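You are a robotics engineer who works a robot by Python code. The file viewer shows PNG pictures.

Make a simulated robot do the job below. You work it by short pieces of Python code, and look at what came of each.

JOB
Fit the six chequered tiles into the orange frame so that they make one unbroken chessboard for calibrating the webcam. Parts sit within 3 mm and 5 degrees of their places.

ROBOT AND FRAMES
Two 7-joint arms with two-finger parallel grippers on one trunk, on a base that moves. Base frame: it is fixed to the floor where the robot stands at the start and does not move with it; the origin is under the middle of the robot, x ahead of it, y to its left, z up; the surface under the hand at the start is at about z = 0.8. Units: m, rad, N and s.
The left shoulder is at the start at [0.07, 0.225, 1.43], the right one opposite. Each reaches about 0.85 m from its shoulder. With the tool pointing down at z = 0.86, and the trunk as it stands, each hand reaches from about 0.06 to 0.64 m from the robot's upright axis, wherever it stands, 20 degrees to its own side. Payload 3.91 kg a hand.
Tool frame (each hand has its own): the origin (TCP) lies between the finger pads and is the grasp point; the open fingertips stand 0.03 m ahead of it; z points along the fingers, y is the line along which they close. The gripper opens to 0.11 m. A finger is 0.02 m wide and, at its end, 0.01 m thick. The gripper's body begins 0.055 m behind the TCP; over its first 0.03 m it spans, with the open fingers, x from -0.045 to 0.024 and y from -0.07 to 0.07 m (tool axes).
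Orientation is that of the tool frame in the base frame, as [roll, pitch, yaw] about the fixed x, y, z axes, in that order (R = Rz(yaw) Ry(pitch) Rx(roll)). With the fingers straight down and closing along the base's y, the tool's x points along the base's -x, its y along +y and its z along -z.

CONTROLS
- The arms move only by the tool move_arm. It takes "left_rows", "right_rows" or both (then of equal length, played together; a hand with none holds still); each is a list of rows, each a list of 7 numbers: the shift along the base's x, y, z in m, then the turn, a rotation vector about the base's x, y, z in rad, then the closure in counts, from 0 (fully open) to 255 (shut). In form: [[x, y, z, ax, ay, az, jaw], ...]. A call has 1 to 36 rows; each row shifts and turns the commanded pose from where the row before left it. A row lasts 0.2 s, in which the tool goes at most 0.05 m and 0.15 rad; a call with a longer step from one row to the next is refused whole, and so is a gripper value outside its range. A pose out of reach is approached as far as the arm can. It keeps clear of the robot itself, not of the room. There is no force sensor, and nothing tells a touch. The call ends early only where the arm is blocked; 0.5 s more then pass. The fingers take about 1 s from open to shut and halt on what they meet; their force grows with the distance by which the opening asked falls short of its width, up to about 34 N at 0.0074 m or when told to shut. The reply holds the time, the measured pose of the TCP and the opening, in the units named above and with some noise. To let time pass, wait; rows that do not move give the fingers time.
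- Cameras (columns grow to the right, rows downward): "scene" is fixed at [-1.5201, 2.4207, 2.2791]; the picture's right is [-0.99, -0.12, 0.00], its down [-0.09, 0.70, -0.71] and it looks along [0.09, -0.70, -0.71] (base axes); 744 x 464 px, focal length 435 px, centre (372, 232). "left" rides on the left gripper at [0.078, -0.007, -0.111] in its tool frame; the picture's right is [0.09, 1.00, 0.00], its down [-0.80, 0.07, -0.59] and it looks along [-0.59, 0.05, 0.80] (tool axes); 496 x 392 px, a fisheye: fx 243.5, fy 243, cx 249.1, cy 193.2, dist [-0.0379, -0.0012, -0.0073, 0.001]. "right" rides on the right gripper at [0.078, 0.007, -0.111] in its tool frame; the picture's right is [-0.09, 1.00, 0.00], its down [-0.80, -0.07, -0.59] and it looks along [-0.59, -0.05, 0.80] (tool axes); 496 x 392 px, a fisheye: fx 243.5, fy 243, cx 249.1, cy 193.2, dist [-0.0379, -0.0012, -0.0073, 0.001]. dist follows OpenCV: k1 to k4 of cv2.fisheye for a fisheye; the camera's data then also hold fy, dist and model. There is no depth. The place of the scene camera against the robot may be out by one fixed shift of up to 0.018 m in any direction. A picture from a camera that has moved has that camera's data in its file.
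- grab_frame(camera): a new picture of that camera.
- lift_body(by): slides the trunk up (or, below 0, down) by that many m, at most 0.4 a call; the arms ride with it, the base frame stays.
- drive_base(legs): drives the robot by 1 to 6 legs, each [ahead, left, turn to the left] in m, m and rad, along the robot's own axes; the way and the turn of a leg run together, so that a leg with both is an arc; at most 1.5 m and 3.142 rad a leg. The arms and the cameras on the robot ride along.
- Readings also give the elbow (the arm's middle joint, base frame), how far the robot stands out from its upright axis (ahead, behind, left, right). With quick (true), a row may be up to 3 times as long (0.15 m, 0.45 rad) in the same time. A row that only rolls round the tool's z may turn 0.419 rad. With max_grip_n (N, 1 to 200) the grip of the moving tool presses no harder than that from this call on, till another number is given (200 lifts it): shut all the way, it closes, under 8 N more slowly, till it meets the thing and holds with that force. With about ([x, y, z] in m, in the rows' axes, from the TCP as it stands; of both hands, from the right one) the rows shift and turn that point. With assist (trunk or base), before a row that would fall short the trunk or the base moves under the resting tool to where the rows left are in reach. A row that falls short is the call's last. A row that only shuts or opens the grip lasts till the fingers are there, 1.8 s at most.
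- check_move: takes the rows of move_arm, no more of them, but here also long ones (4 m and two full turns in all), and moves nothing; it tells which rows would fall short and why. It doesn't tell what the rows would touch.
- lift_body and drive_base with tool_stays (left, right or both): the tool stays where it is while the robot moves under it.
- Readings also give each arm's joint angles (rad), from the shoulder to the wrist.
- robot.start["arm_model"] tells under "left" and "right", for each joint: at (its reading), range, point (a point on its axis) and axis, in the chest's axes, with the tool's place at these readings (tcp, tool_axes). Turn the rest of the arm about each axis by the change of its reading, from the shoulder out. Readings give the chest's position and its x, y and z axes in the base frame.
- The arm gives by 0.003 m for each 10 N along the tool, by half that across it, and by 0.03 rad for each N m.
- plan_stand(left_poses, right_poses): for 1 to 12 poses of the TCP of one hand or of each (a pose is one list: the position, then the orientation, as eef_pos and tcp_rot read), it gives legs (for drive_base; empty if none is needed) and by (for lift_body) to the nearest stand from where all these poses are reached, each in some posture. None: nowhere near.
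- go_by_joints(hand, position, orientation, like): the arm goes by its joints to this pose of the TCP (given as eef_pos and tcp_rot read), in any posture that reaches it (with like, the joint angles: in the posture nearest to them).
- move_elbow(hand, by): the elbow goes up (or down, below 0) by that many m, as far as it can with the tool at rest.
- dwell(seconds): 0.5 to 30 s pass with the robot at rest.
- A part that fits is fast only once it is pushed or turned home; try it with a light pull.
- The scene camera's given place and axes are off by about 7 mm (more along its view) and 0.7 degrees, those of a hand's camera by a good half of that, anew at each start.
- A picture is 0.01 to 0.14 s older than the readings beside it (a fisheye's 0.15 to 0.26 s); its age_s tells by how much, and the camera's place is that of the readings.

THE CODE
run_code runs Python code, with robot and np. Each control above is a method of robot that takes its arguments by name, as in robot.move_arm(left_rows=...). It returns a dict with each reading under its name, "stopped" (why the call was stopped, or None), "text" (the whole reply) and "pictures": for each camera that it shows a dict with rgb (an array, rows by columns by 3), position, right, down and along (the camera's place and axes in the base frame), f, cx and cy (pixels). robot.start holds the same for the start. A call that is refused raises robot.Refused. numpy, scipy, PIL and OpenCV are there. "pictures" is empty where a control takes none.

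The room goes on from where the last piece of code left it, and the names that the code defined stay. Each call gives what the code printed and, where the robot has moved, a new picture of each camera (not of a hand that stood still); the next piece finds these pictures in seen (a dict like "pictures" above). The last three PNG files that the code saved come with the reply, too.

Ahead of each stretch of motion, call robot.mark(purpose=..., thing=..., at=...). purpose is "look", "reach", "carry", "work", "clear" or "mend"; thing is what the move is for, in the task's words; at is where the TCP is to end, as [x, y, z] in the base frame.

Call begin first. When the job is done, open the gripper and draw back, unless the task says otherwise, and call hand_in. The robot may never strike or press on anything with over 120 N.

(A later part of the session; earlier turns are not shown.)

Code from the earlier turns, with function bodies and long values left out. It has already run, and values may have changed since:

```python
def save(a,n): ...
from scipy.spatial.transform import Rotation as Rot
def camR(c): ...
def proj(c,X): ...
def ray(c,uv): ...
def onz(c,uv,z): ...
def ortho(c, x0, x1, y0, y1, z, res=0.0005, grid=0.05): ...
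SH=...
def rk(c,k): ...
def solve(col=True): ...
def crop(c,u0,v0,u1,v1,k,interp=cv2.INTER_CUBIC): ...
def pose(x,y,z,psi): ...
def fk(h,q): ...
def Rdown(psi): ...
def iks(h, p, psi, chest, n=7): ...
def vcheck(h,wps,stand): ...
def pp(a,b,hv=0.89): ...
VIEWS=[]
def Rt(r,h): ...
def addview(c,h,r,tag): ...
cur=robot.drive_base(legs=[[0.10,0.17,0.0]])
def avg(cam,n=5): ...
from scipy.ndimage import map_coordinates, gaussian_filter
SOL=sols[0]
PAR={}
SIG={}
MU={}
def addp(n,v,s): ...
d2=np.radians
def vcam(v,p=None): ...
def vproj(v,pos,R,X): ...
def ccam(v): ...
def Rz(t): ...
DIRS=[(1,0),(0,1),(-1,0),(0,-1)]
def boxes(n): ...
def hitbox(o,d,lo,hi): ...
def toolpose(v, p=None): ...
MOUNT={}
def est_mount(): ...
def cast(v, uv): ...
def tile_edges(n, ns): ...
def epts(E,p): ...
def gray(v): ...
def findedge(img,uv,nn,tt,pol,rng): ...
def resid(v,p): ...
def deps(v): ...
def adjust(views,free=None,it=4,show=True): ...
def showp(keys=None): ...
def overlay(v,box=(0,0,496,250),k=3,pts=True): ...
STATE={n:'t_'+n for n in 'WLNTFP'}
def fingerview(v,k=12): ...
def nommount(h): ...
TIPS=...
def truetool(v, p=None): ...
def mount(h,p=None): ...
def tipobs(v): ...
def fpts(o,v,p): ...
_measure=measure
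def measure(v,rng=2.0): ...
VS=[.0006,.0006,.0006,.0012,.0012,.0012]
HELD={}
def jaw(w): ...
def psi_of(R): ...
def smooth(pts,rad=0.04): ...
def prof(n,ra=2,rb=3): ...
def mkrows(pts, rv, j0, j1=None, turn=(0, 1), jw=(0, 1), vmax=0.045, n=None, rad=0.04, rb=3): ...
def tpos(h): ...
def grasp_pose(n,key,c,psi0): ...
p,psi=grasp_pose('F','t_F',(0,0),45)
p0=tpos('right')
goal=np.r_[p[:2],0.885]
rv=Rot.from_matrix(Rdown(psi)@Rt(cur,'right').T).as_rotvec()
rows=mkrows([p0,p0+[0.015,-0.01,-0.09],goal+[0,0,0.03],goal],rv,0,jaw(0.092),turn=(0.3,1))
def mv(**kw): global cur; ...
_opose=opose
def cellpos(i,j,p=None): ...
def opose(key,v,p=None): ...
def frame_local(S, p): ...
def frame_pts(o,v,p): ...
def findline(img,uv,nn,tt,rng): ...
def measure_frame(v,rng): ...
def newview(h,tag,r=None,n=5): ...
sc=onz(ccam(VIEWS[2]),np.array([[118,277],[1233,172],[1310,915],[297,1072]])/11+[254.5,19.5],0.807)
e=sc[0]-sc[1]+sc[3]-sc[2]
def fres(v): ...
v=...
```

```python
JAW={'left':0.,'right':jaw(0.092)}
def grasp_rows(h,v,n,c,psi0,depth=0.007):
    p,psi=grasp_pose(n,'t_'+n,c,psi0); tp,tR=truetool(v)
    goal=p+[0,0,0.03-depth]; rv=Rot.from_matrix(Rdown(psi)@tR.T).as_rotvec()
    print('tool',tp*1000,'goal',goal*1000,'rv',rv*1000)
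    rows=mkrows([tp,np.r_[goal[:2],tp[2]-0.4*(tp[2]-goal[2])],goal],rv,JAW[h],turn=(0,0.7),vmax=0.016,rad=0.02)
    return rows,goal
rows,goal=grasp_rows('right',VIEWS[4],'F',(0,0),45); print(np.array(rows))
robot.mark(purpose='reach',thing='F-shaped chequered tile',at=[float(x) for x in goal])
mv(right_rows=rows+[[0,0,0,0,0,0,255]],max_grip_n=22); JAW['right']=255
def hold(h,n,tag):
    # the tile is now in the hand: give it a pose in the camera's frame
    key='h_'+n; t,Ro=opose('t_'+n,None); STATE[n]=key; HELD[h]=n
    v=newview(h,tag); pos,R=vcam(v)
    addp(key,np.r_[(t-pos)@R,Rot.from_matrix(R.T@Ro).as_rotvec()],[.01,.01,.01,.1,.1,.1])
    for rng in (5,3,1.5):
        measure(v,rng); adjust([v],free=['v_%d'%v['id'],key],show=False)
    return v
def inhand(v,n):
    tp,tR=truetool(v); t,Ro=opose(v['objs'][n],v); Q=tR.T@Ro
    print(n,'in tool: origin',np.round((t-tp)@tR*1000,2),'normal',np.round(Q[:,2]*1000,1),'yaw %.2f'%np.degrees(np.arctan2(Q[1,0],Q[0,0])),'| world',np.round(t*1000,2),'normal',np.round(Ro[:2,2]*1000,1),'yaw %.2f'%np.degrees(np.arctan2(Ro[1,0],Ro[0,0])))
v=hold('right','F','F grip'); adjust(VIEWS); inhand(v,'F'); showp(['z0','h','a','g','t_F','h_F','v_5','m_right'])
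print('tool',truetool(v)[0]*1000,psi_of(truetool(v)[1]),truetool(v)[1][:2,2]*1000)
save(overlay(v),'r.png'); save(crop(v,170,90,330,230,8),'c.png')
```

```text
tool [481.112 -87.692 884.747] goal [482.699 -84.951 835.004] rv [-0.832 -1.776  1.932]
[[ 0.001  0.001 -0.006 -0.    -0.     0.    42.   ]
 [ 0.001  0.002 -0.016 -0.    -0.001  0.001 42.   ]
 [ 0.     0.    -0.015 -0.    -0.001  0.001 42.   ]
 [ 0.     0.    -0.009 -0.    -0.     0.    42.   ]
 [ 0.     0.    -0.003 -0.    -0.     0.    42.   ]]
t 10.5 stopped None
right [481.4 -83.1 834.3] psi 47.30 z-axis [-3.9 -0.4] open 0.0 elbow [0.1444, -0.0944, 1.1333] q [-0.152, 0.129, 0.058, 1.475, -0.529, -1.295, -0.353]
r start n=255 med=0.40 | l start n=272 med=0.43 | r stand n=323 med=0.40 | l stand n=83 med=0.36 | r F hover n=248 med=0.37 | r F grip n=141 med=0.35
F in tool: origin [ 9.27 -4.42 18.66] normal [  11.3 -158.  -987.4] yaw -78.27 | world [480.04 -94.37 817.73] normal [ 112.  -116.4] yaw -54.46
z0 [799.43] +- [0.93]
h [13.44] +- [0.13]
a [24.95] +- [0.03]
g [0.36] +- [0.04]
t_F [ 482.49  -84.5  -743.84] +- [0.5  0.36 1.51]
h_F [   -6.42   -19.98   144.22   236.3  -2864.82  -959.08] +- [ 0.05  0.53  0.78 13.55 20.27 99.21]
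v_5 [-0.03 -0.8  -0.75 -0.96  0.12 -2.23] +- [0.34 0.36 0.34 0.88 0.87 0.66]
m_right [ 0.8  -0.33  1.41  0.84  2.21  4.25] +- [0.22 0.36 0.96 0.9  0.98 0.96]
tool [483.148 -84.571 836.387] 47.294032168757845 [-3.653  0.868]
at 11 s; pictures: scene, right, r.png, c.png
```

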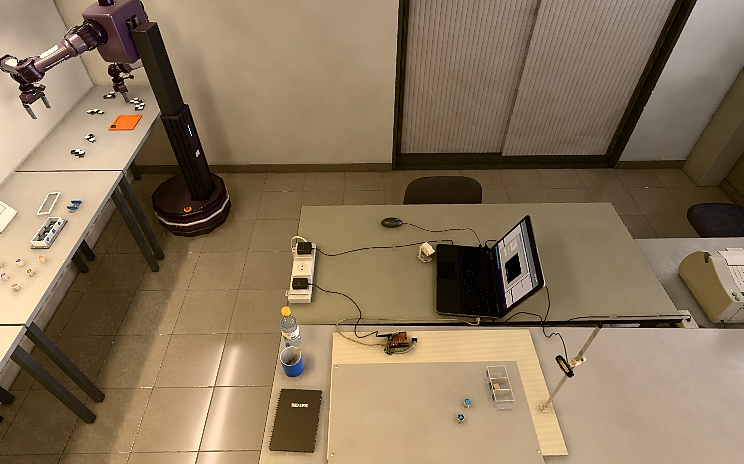

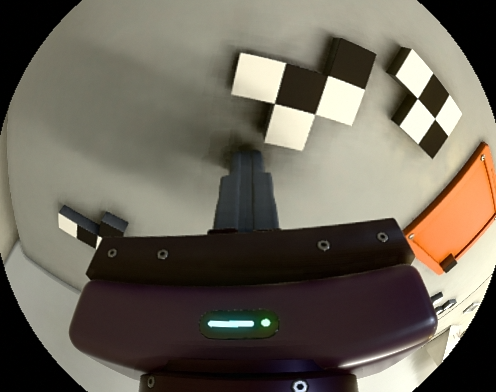

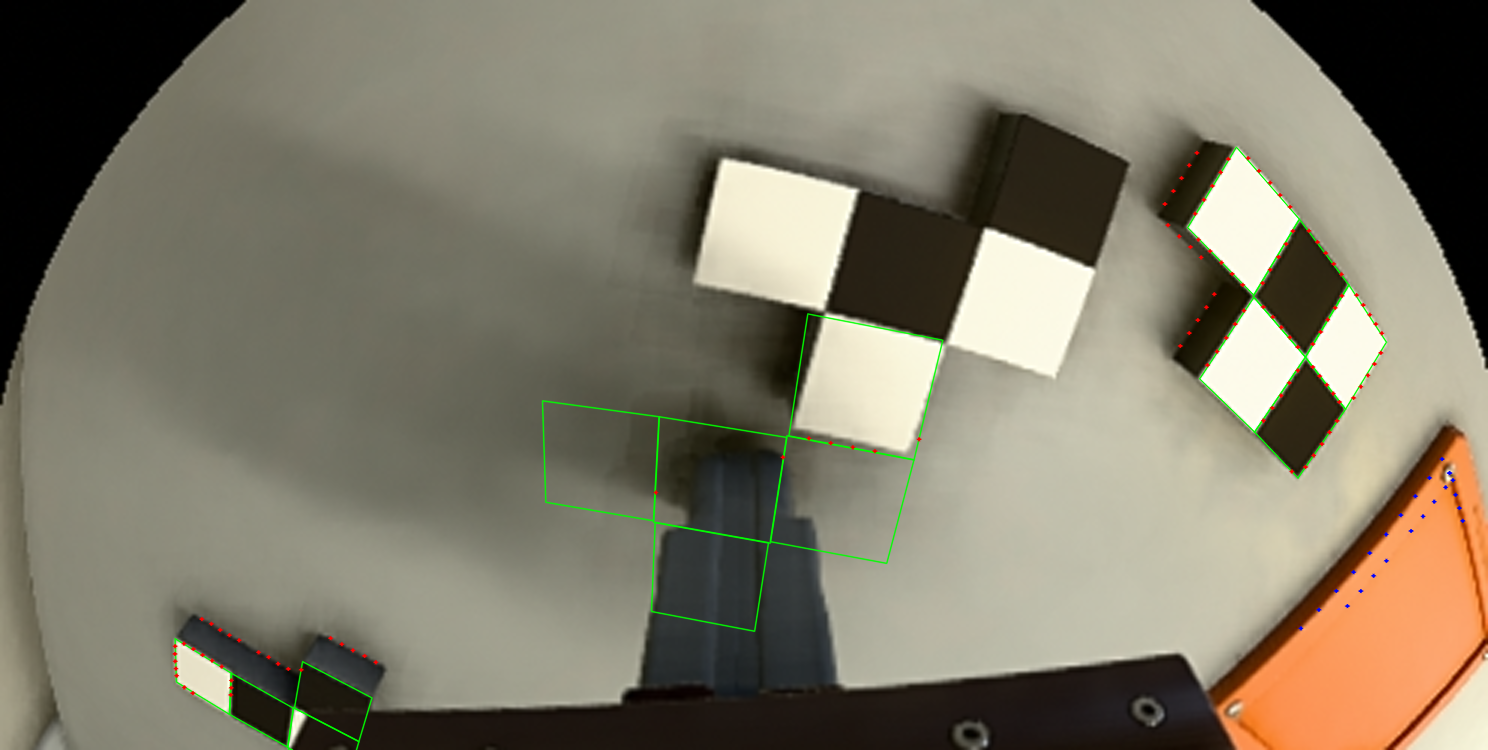

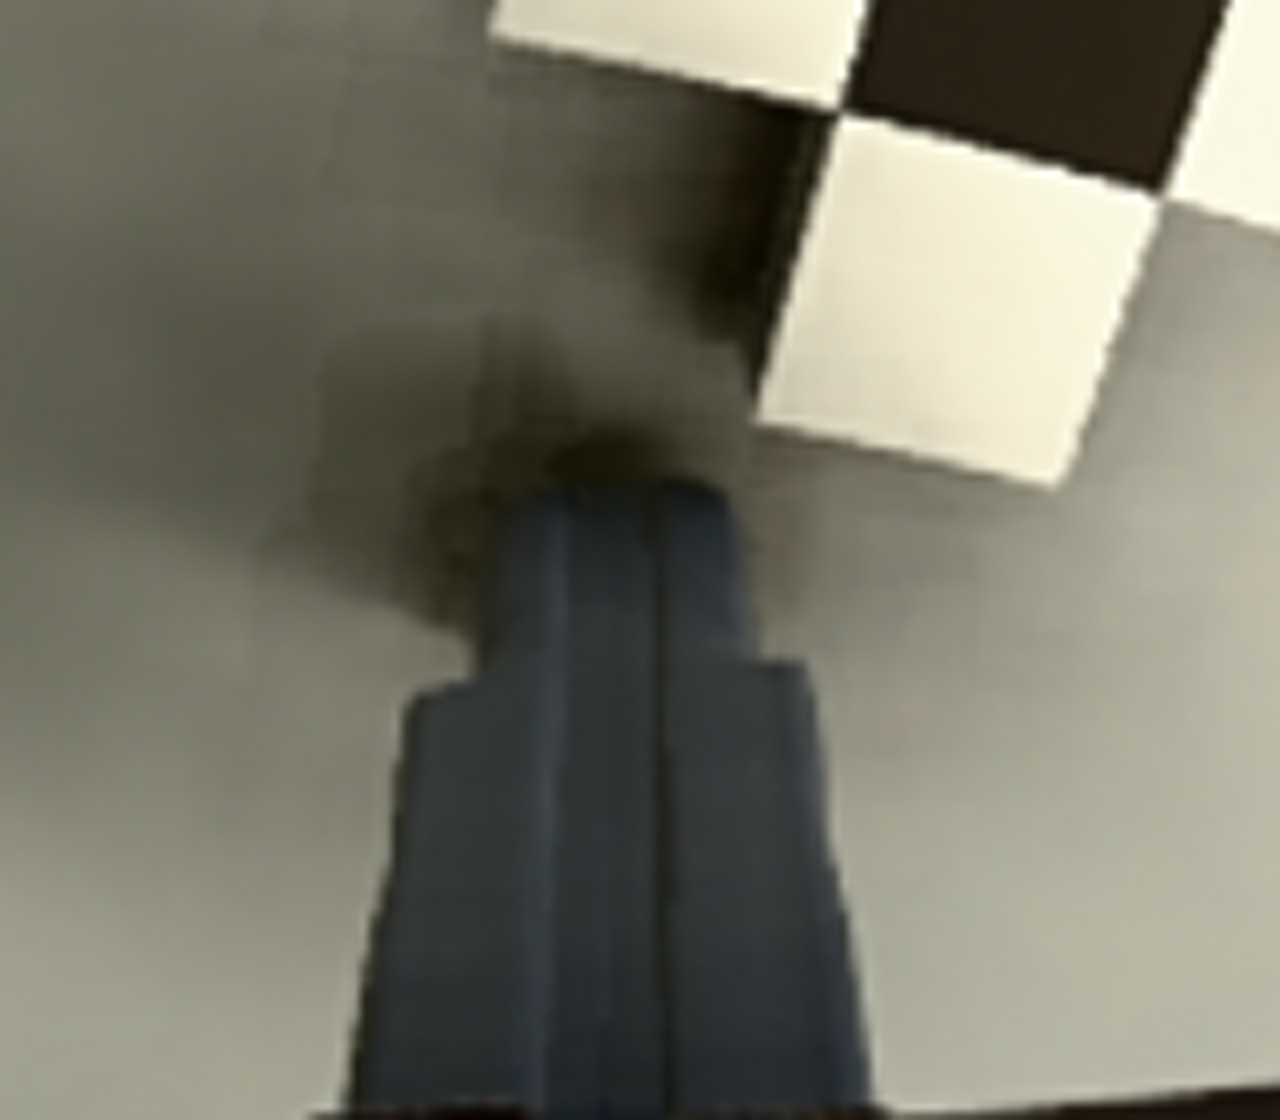

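```python
v=VIEWS[5]; HELD.pop('right'); del PAR['h_F']
# the F tile at its new place
c=ccam(v); zt=PAR['z0'][0]+PAR['h'][0]
q=onz(c,np.array([[905,265],[778,232],[1020,300],[870,383]])/3,zt); print(q*1000)
e=q[1]-q[2]; addp('t_F2',[q[0,0],q[0,1],np.arctan2(e[1],e[0])],[.05,.05,1]); v['objs']['F']='t_F2'; STATE['F']='t_F2'
for rng in (4,2,1.5):
    measure(v,rng); adjust([v],free=['v_5','t_F2'],show=False)
adjust(VIEWS); showp(['z0','h','a','g','t_F','t_F2','t_P','v_5','m_right','fg']); print(np.degrees(PAR['t_F2'][2]),truetool(v)[0]*1000)
def gam(im,g=0.5): return (255*(im/255.)**g).astype(np.uint8)
v12=avg('right',20)
save(gam(crop(v12,305,25,470,165,9)),'c.png'); save(gam(np.hstack([crop(v12,50,195,140,255,10),crop(v12,215,130,275,190,10)])),'d.png'); save(overlay(v),'r.png')
```

```text
[[ 423.971  -97.24   812.87 ]
 [ 435.791 -118.328  812.87 ]
 [ 411.76   -76.355  812.87 ]
 [ 445.477  -84.688  812.87 ]]
r start n=255 med=0.40 | l start n=272 med=0.43 | r stand n=323 med=0.39 | l stand n=83 med=0.37 | r F hover n=248 med=0.38 | r F grip n=201 med=0.36
z0 [799.44] +- [0.93]
h [13.39] +- [0.13]
a [24.96] +- [0.03]
g [0.35] +- [0.03]
t_F [ 482.54  -84.46 -743.7 ] +- [0.5  0.36 1.51]
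t_F2 [  424.38   -97.06 -1056.39] +- [0.51 0.37 1.43]
t_P [  343.32    -7.21 -1308.64] +- [0.5  0.33 1.35]
v_5 [-0.15 -0.77 -0.82 -0.57 -0.47 -2.37] +- [0.34 0.36 0.34 0.85 0.82 0.66]
m_right [ 0.79 -0.41  1.48  0.38  2.31  4.22] +- [0.21 0.36 0.96 0.87 0.97 0.96]
fg [ 9.42 29.99  0.36] +- [0.11 0.49 0.31]
-60.52667640725938 [483.106 -84.509 836.374]
at 11 s; pictures: c.png, d.png, r.png
```

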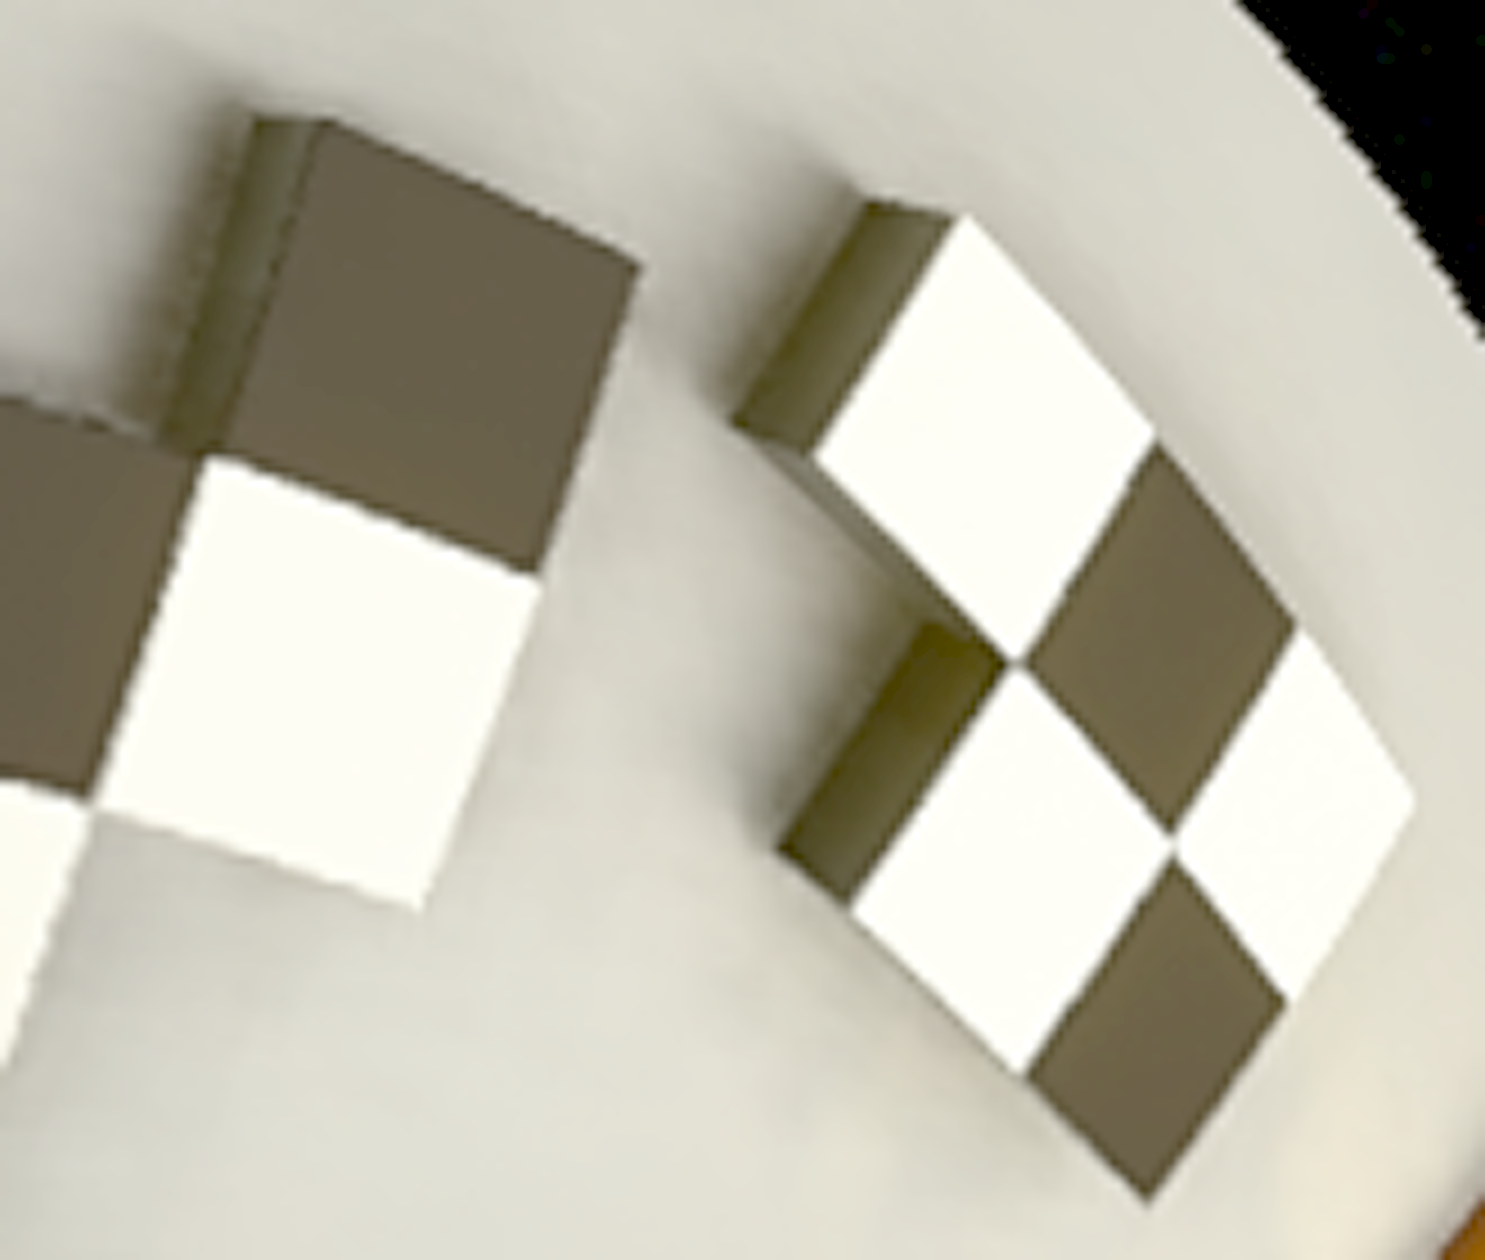

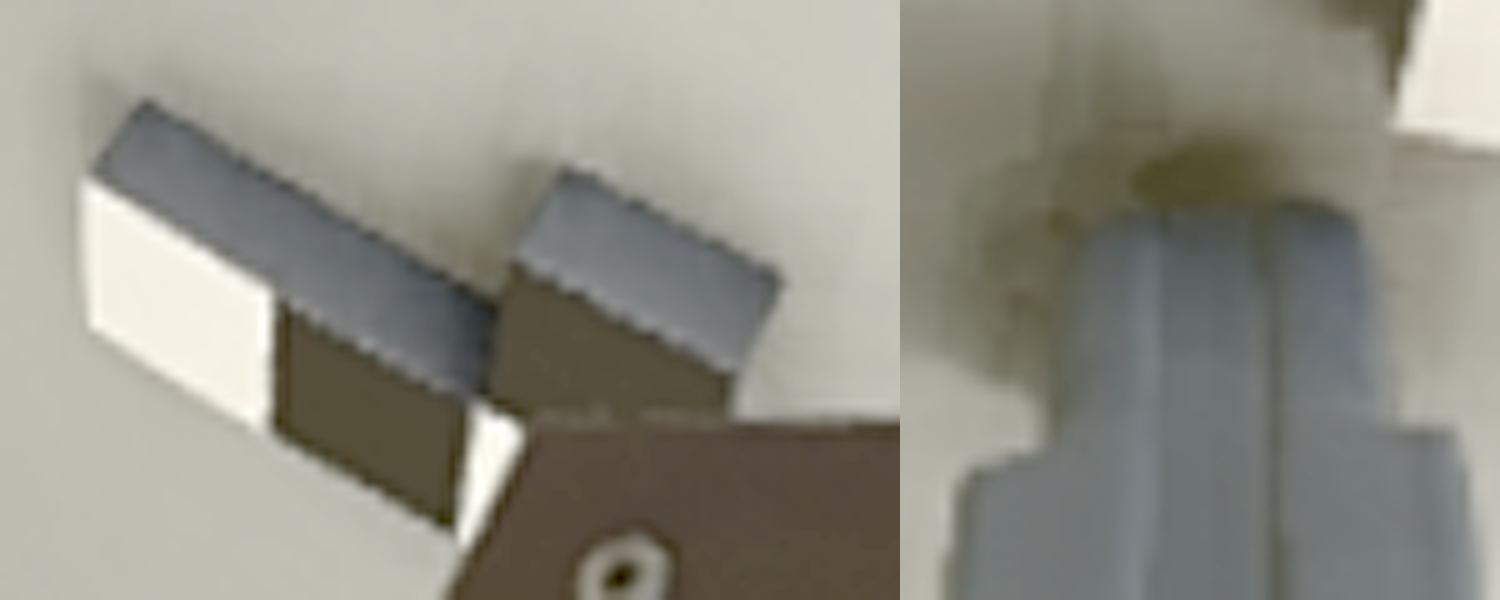

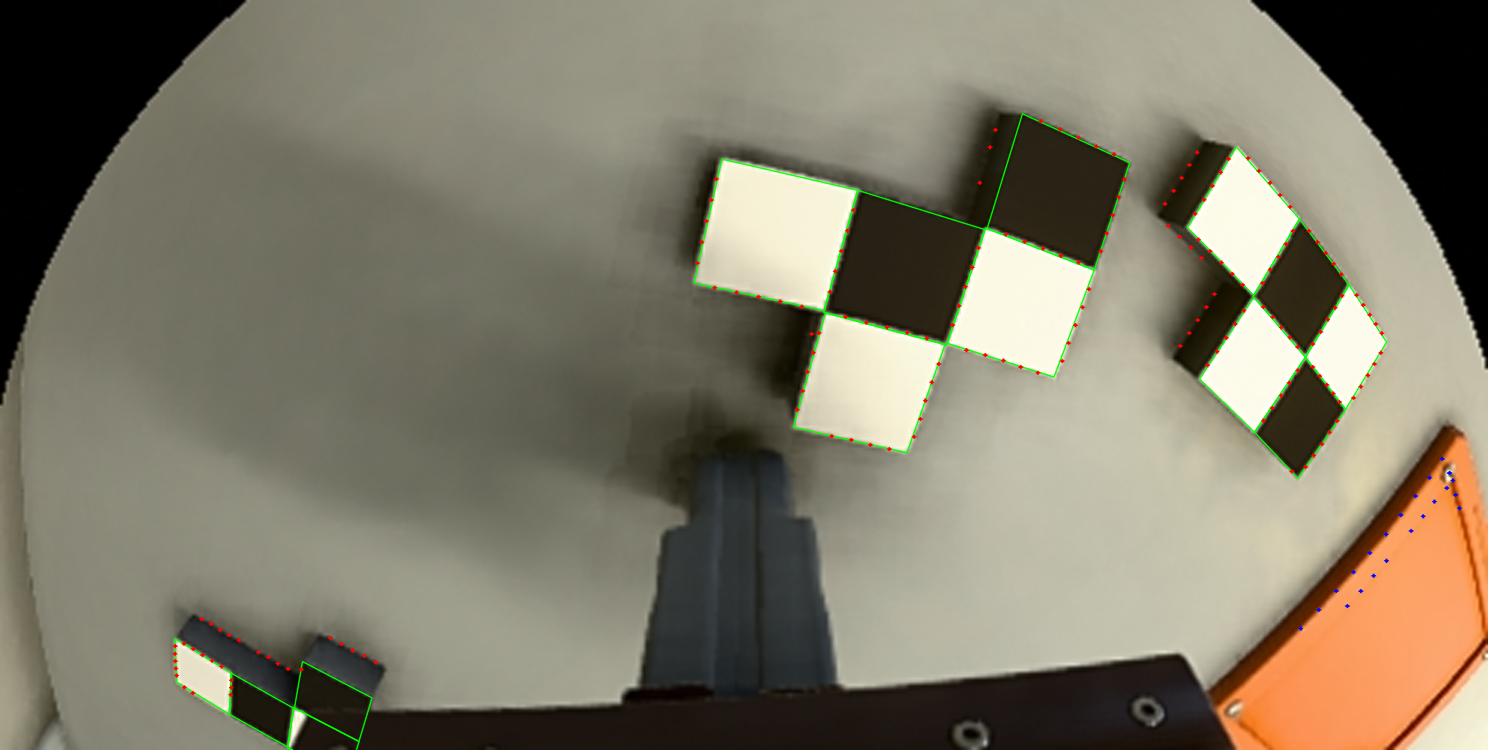

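```python
for v in VIEWS:
    tp,tR=truetool(v); cp,cR=toolpose(v)
    print(v['hand'],v['tag'],'fit',tp*1000,'read-fit',(v['tp']-tp)*1000,'camdata-fit',(cp-tp)*1000,'rot read-fit',Rot.from_matrix(v['tR']@tR.T).as_rotvec()*1000,'cam-fit',Rot.from_matrix(cR@tR.T).as_rotvec()*1000, v['spread'] if 'spread' in v else '')
print(cur['text'])
v=VIEWS[5]; tp,tR=truetool(v); pos,R=vcam(v)
print(vproj(v,pos,R,np.array([[0.0094,0,0.03],[0.0094,0,0.027]])@tR.T+tp))
save(gam(crop(v12,225,135,270,185,20),0.45),'c.png')
```

```text
right start fit [ 280.581 -125.14  1069.555] read-fit [-0.381 -0.26  -0.855] camdata-fit [-0.342 -0.372  0.282] rot read-fit [-0.985  1.775  0.455] cam-fit [ 0.473 -0.685 -1.609] 
left start fit [ 505.252  290.579 1046.126] read-fit [-0.252 -0.579 -0.226] camdata-fit [ 0.021 -0.086 -1.385] rot read-fit [-1.669 -1.579  0.371] cam-fit [ 0.558  0.507 -0.79 ] 
right stand fit [ 380.689   44.372 1069.405] read-fit [ 0.211  0.528 -0.305] camdata-fit [-0.364 -0.591  0.3  ] rot read-fit [-0.98   1.024  0.411] cam-fit [-1.146  0.576 -0.449] 0.0
left stand fit [ 605.479  461.104 1044.289] read-fit [ 0.921 -1.104  0.911] camdata-fit [-0.084  0.254  0.177] rot read-fit [ 0.79  -0.79  -0.068] cam-fit [-0.375 -0.121  0.705] 0.0
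right F hover fit [481.115 -87.124 885.178] read-fit [-0.015 -1.076 -0.678] camdata-fit [ 0.699 -0.267 -0.178] rot read-fit [-3.282  0.68   0.265] cam-fit [-0.069 -0.499 -1.181] 0.0
right F grip fit [483.106 -84.509 836.374] read-fit [-1.706  1.409 -2.074] camdata-fit [-0.028  0.968  0.818] rot read-fit [-1.701  0.878  0.288] cam-fit [0.57  0.475 2.372] 0.0
time: 10.5
left_eef_pos: [0.6063, 0.4594, 1.0472]
left_tcp_rot: [-3.14, -0.002, -3.141]
left_opening: 0.1099
left_joint angles: [1.152, 0.866, -1.335, 1.449, -1.447, -0.253, 2.105]
left_elbow: [0.3643, 0.6067, 1.3524]
right_eef_pos: [0.4814, -0.0831, 0.8343]
right_tcp_rot: [3.139, -0.003, -2.316]
right_opening: 0.0
right_joint angles: [-0.152, 0.129, 0.058, 1.475, -0.529, -1.295, -0.353]
right_elbow: [0.1444, -0.0944, 1.1333]
right joints allow a turn about the tool's z of: [2.269, -4.712]
trunk travel left (down, up): [-0.925, 0.015]
robot x, y, heading: [0.0997, 0.1679, -0.002]
stands out: [0.572, 0.265, 0.514, 0.339]
chest position: [0.1038, 0.1702, 1.43]
chest axes: [[1.0, -0.0002, -0.0034], [0.0002, 1.0, -0.0006], [0.0034, 0.0006, 1.0]]
[[245.831 150.609]
 [245.796 152.719]]
at 11 s; pictures: c.png
```

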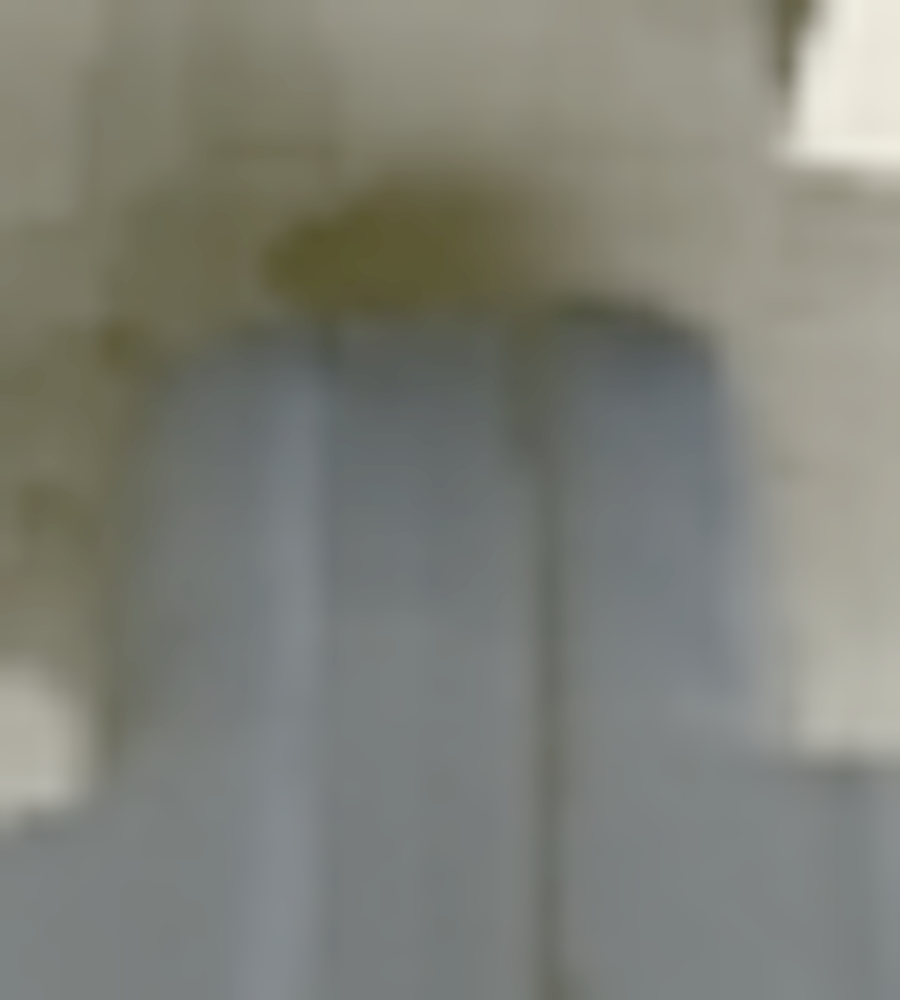

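```python
v=VIEWS[5]; tp,tR=truetool(v)
p,psi=grasp_pose('F','t_F2',(0,0),30); goal=np.r_[p[:2],PAR['z0'][0]+0.03+0.005]; print(goal,psi)
rv=Rot.from_matrix(Rdown(psi)@tR.T).as_rotvec()
rows=mkrows([tp,tp+[0,0,0.035],goal+[0,0,0.037],goal],rv,jaw(0.092),turn=(0.15,0.7),n=12,rad=0.02)
print(np.cumsum(np.array(rows)[:,:3],0)*1000); chk=robot.check_move(right_rows=rows)['text']; print(chk)
assert 'every' in chk
robot.mark(purpose='mend',thing='F-shaped chequered tile',at=[float(x) for x in goal])
mv(right_rows=rows); JAW['right']=jaw(0.092)
def look(h,tag,extra=[],full=True):
    v=newview(h,tag)
    for rng in (5,3,1.5):
        measure(v,rng); adjust([v],free=['v_%d'%v['id']]+extra,show=False)
    if full: adjust(VIEWS,it=2,show=False)
    r=resid(v,PAR); tp,tR=truetool(v)
    print(tag,'n',len(r),'med %.2f'%np.median(np.abs(r)),'tool',np.round(tp*1000,2),'psi %.2f'%psi_of(tR),'z-axis',np.round(tR[:2,2]*1000,1),'tips over table %.1f'%((tp[2]-0.03-PAR['z0'][0])*1000),'v',np.round(PAR['v_%d'%v['id']]*1000,1))
    return v
v=look('right','F around'); inhand(v,'F'); showp(['z0','h','a','g','t_F2','m_right','fg'])
save(overlay(v),'r.png')
```

```text
[ 0.424 -0.097  0.834] 29.47332359274062
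[[  0.      0.      4.247]
 [  0.      0.     14.563]
 [ -1.808  -0.387  26.424]
 [-10.757  -2.299  33.82 ]
 [-22.514  -4.813  35.027]
 [-34.382  -7.349  35.042]
 [-46.193  -9.874  34.287]
 [-55.91  -11.951  27.883]
 [-58.721 -12.552  16.274]
 [-58.721 -12.552   6.161]
 [-58.721 -12.552   0.094]
 [-58.721 -12.552  -1.929]]
every row is in reach
t 13.4 stopped None
right [424.2 -95.2 832.2] psi 29.43 z-axis [-0.1 -1.9] open 0.0916 elbow [0.0853, -0.0853, 1.1438] q [-0.349, 0.089, 0.12, 1.632, -0.422, -1.264, -0.194]
F around n 157 med 0.56 tool [424.25 -96.83 834.21] psi 29.48 z-axis [ 1.7 -2.7] tips over table 4.7 v [-0.3 -0.4 -0.  -0.5  0.1 -0.7]
F in tool: origin [-0.08 -0.12 21.24] normal [   -0.1    -3.2 -1000. ] yaw -90.00 | world [424.42 -96.96 812.97] normal [0. 0.] yaw -60.52
z0 [799.52] +- [0.91]
h [13.45] +- [0.12]
a [24.95] +- [0.03]
g [0.35] +- [0.03]
t_F2 [  424.42   -96.96 -1056.31] +- [0.49 0.34 1.28]
m_right [ 0.78 -0.43  1.42  0.26  2.35  4.28] +- [0.21 0.35 0.96 0.8  0.92 0.93]
fg [ 9.42 29.99  0.38] +- [0.11 0.49 0.31]
at 13 s; pictures: scene, right, r.png
```

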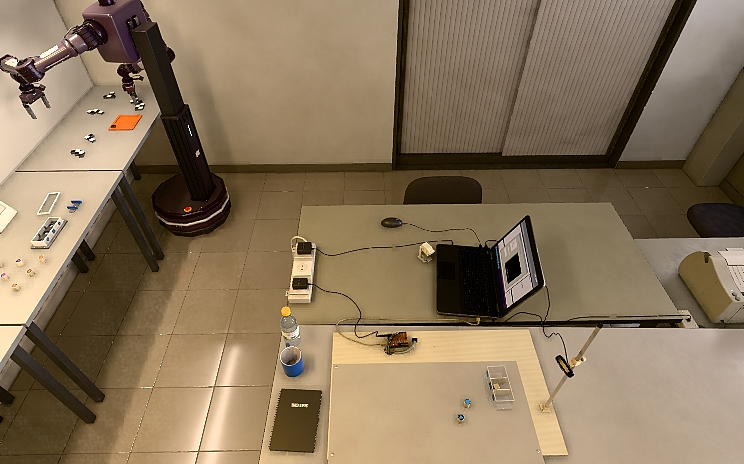

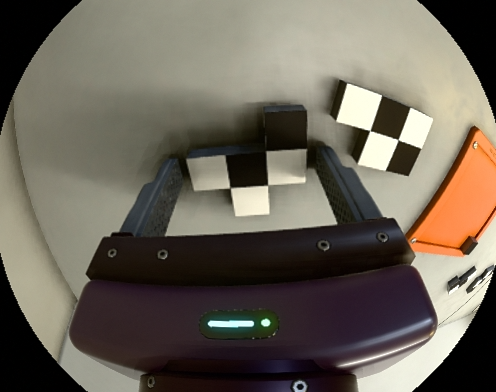

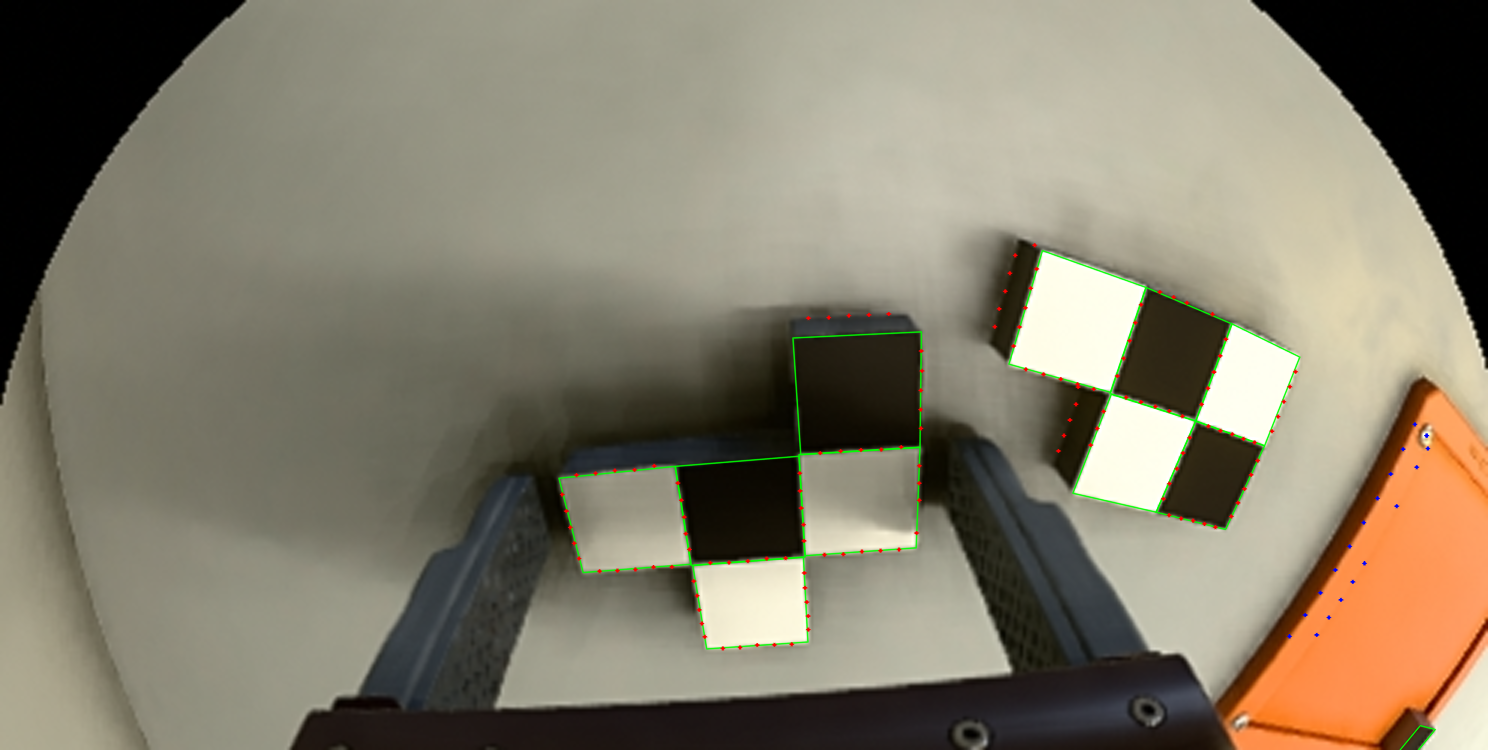

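```python
rows=[[0,0,-0.0012,0,0,0,round(jaw(0.084))],[0,0,-0.0005,0,0,0,round(jaw(0.078))],[0,0,0,0,0,0,round(jaw(0.0717))]]
robot.mark(purpose='mend',thing='F-shaped chequered tile',at=[float(goal[0]),float(goal[1]),float(goal[2]-0.002)])
mv(right_rows=rows); JAW['right']=rows[-1][6]; print(JAW)
def hold(h,n,tag):
    key='h_'+n; t,Ro=opose(STATE[n],None); STATE[n]=key; HELD[h]=n
    v=newview(h,tag); pos,R=vcam(v)
    addp(key,np.r_[(t-pos)@R,Rot.from_matrix(R.T@Ro).as_rotvec()],[.01,.01,.01,.1,.1,.1])
    for rng in (5,3,1.5):
        measure(v,rng); adjust([v],free=['v_%d'%v['id'],key],show=False)
    return v
v=hold('right','F','F grip2'); inhand(v,'F'); showp(['h_F'])
print('tool',truetool(v)[0]*1000,psi_of(truetool(v)[1]),truetool(v)[1][:2,2]*1000)
save(overlay(v,(150,70,350,230),7),'r.png')
```

```text
t 14.6 stopped None
right [424.9 -97.3 830.9] psi 29.54 z-axis [ 4. -3.] open 0.0739 elbow [0.0862, -0.0825, 1.1383] q [-0.349, 0.094, 0.117, 1.625, -0.419, -1.253, -0.194]
{'left': 0.0, 'right': 89}
F in tool: origin [-0.08 -0.11 18.81] normal [  -9.3   -6.5 -999.9] yaw -89.99 | world [424.15 -96.92 813.24] normal [5.1 2. ] yaw -60.48
h_F [   -1.29   -12.89   149.64  -131.08 -2949.17  -985.25] +- [0.03 0.03 0.19 1.59 4.53 4.34]
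tool [423.911 -96.802 832.053] 29.523476348538903 [ 6.197 -3.051]
at 15 s; pictures: scene, right, r.png
```

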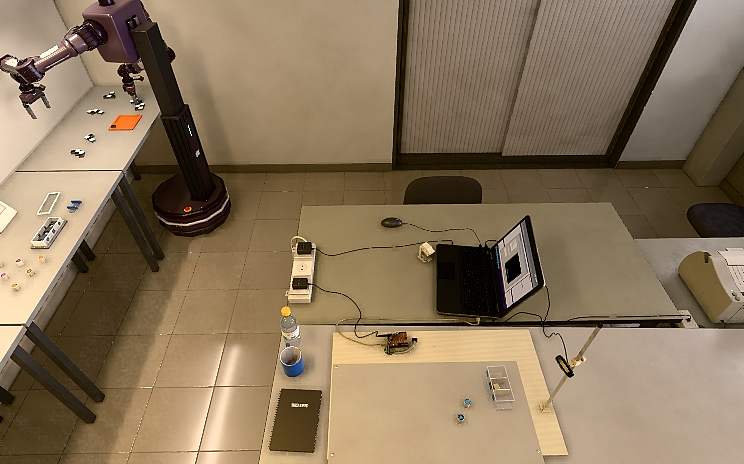

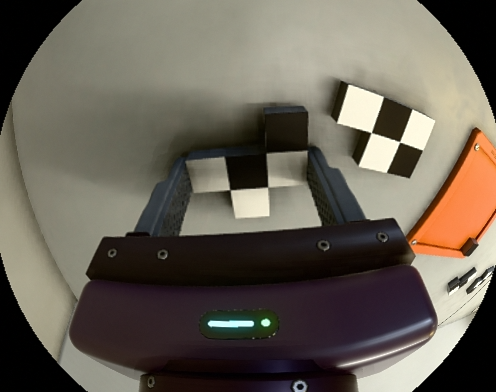

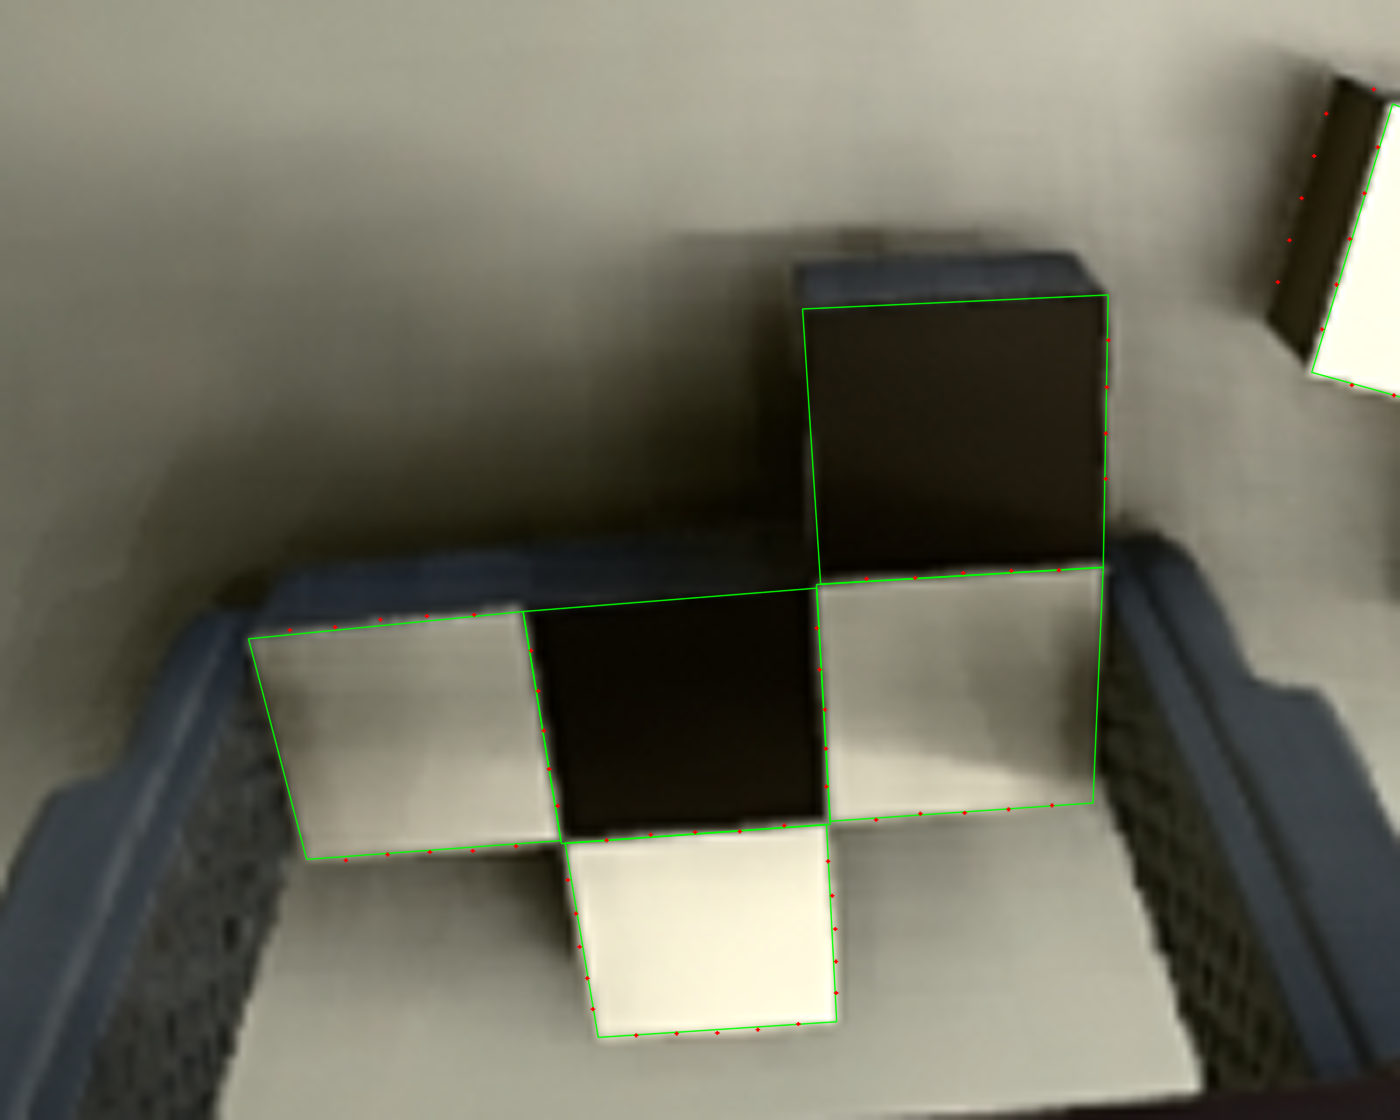

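```python
def flat_inhand(v,n,prev):
    # at the grip the tile still lies flat on the table: use that for its pose in the hand
    key='t_'+n+'g'; addp(key,PAR[prev],[.05,.05,1]); hk=v['objs'][n]; free=PAR[hk].copy(); v['objs'][n]=key
    measure(v,1.5); adjust(VIEWS,it=3,show=False)
    t,Ro=opose(key,v); pos,R=vcam(v); x=np.r_[(t-pos)@R,Rot.from_matrix(R.T@Ro).as_rotvec()]
    print('flat - free',np.round((x-free)*1000,2)); PAR[hk][:]=x; MU[hk][:]=x; SIG[hk][:]=[.0005,.0005,.00015,.004,.004,.004]
    inhand(v,n)
flat_inhand(v,'F','t_F2')
def target(n,off=(0,0),dth=0):
    k,o,_=SOL[n]; t=cellpos(*o)+Rz(PAR['fr'][2])@np.array([off[0],off[1],0])+[0,0,PAR['z0'][0]+PAR['fl'][0]+PAR['h'][0]]
    return t,Rz(PAR['fr'][2]+k*np.pi/2+dth)
def tool_goal(v,n,up,off=(0,0),dth=0):
    tp,tR=truetool(v); t,Ro=opose(v['objs'][n],v); tt,Rt_=target(n,off,dth); D=Rt_@Ro.T
    return tp,tR,tt+[0,0,up]+D@(tp-t),D
def carry_rows(h,v,n,up,turn_deg,lift=0.04):
    tp,tR,goal,D=tool_goal(v,n,up)
    yaw=np.arctan2(D[1,0],D[0,0]); yaw+=2*np.pi*round((d2(turn_deg)-yaw)/(2*np.pi))
    tilt=Rot.from_matrix(Rz(-yaw)@D).as_rotvec()
    zt=max(tp[2]+lift,goal[2]+0.018)
    rows=mkrows([tp,np.r_[tp[:2],zt],np.r_[goal[:2],zt],goal],[0,0,yaw],JAW[h],turn=(0.1,0.9),rad=0.04,vmax=0.04,rb=4)
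    print('goal',goal*1000,'turn %.1f'%np.degrees(yaw),'tilt',tilt*1000,'rows',len(rows))
    return rows,goal
rows,goal=carry_rows('right',v,'F',0.018,69); print(np.cumsum(np.array(rows)[:,:3],0)*1000)
chk=robot.check_move(right_rows=rows)['text']; print(chk); assert 'every' in chk
robot.mark(purpose='carry',thing='F-shaped chequered tile',at=[float(goal[0]),float(goal[1]),float(goal[2]-0.017)])
mv(right_rows=rows)
def status(v,n):
    t,Ro=opose(v['objs'][n],v); tt,Rt_=target(n); Rf=Rz(PAR['fr'][2]); a=PAR['a'][0]
    C=np.array([[c[0]*a,c[1]*a,-PAR['h'][0]] for c in SH[n]]); d=((C@Ro.T+t)-(C@Rt_.T+tt))@Rf*1000; D=Ro@Rt_.T
    print(n,'offset u,v,z of underside: mean',np.round(d.mean(0),2),'yaw mrad %.1f'%(1000*np.arctan2(D[1,0],D[0,0])),'tilt',np.round((Ro[:,2]@Rf)[:2]*1000,1),'z range',np.round([d[:,2].min(),d[:,2].max()],1))
h0=PAR['h_F'].copy()
v=look('right','F over',['h_F']); print('slip',(PAR['h_F']-h0)*1000); status(v,'F'); fres(v); showp(['z0','h','a','g','fr','fl','fd','bf'])
save(overlay(v),'r.png'); save(overlay(v,(150,70,350,230),7),'c.png')
```

```text
flat - free [ 0.01 -0.03  0.13  0.87 -3.75  6.41]
F in tool: origin [-0.16 -0.09 18.99] normal [   -4.3    -4.9 -1000. ] yaw -89.95 | world [424.34 -96.83 813.16] normal [0. 0.] yaw -60.53
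goal [376.228 206.22  853.301] turn 69.0 tilt [ 0.  0. -0.] rows 12
[[  0.      0.     13.283]
 [ -2.5    15.84   37.299]
 [ -8.38   53.107  40.   ]
 [-14.296  90.595  40.   ]
 [-20.212 128.084  40.   ]
 [-26.127 165.573  40.   ]
 [-32.043 203.061  40.   ]
 [-37.959 240.55   40.   ]
 [-43.135 273.35   39.81 ]
 [-46.786 296.489  36.633]
 [-47.816 303.016  25.897]
 [-47.816 303.016  21.153]]
every row is in reach
t 17.4 stopped None
right [376.6 206.1 851.1] psi 98.87 z-axis [-2.3 -2.4] open 0.0738 elbow [0.1871, -0.0808, 1.1328] q [0.017, 0.141, -0.916, 1.487, -0.482, -1.36, -0.333]
F over n 112 med 0.48 tool [376.64 205.83 854.82] psi 98.67 z-axis [ 0.8 -0.3] tips over table 25.0 v [ 0.2 -0.2  0.7 -0.4 -0.  -2. ]
slip [ 0.025  0.114  0.048 -1.777  0.494 -0.549]
F offset u,v,z of underside: mean [ 0.7   0.36 19.18] yaw mrad 3.3 tilt [-5.2  4. ] z range [19.  19.4]
F over right otop1:0.01(10) otop2:0.03(5) otop3:-0.01(13) iline1:-0.04(9) iline2:1.11(1) iline3:0.03(13) blk1:-0.23(2) blk2:0.04(5)
z0 [799.82] +- [0.82]
h [13.55] +- [0.11]
a [24.94] +- [0.02]
g [0.34] +- [0.02]
fr [  357.05   165.78 -1422.87] +- [0.36 0.29 1.18]
fl [3.67] +- [0.25]
fd [ 7.24  0.37 88.83 76.49 76.33 82.12 60.05  9.51] +- [0.17 0.08 0.18 0.14 0.15 0.2  0.14 0.24]
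bf [ 0.12  0.   -0.03 -0.22] +- [0.07 0.15 0.07 0.11]
at 17 s; pictures: scene, right, r.png, c.png
```

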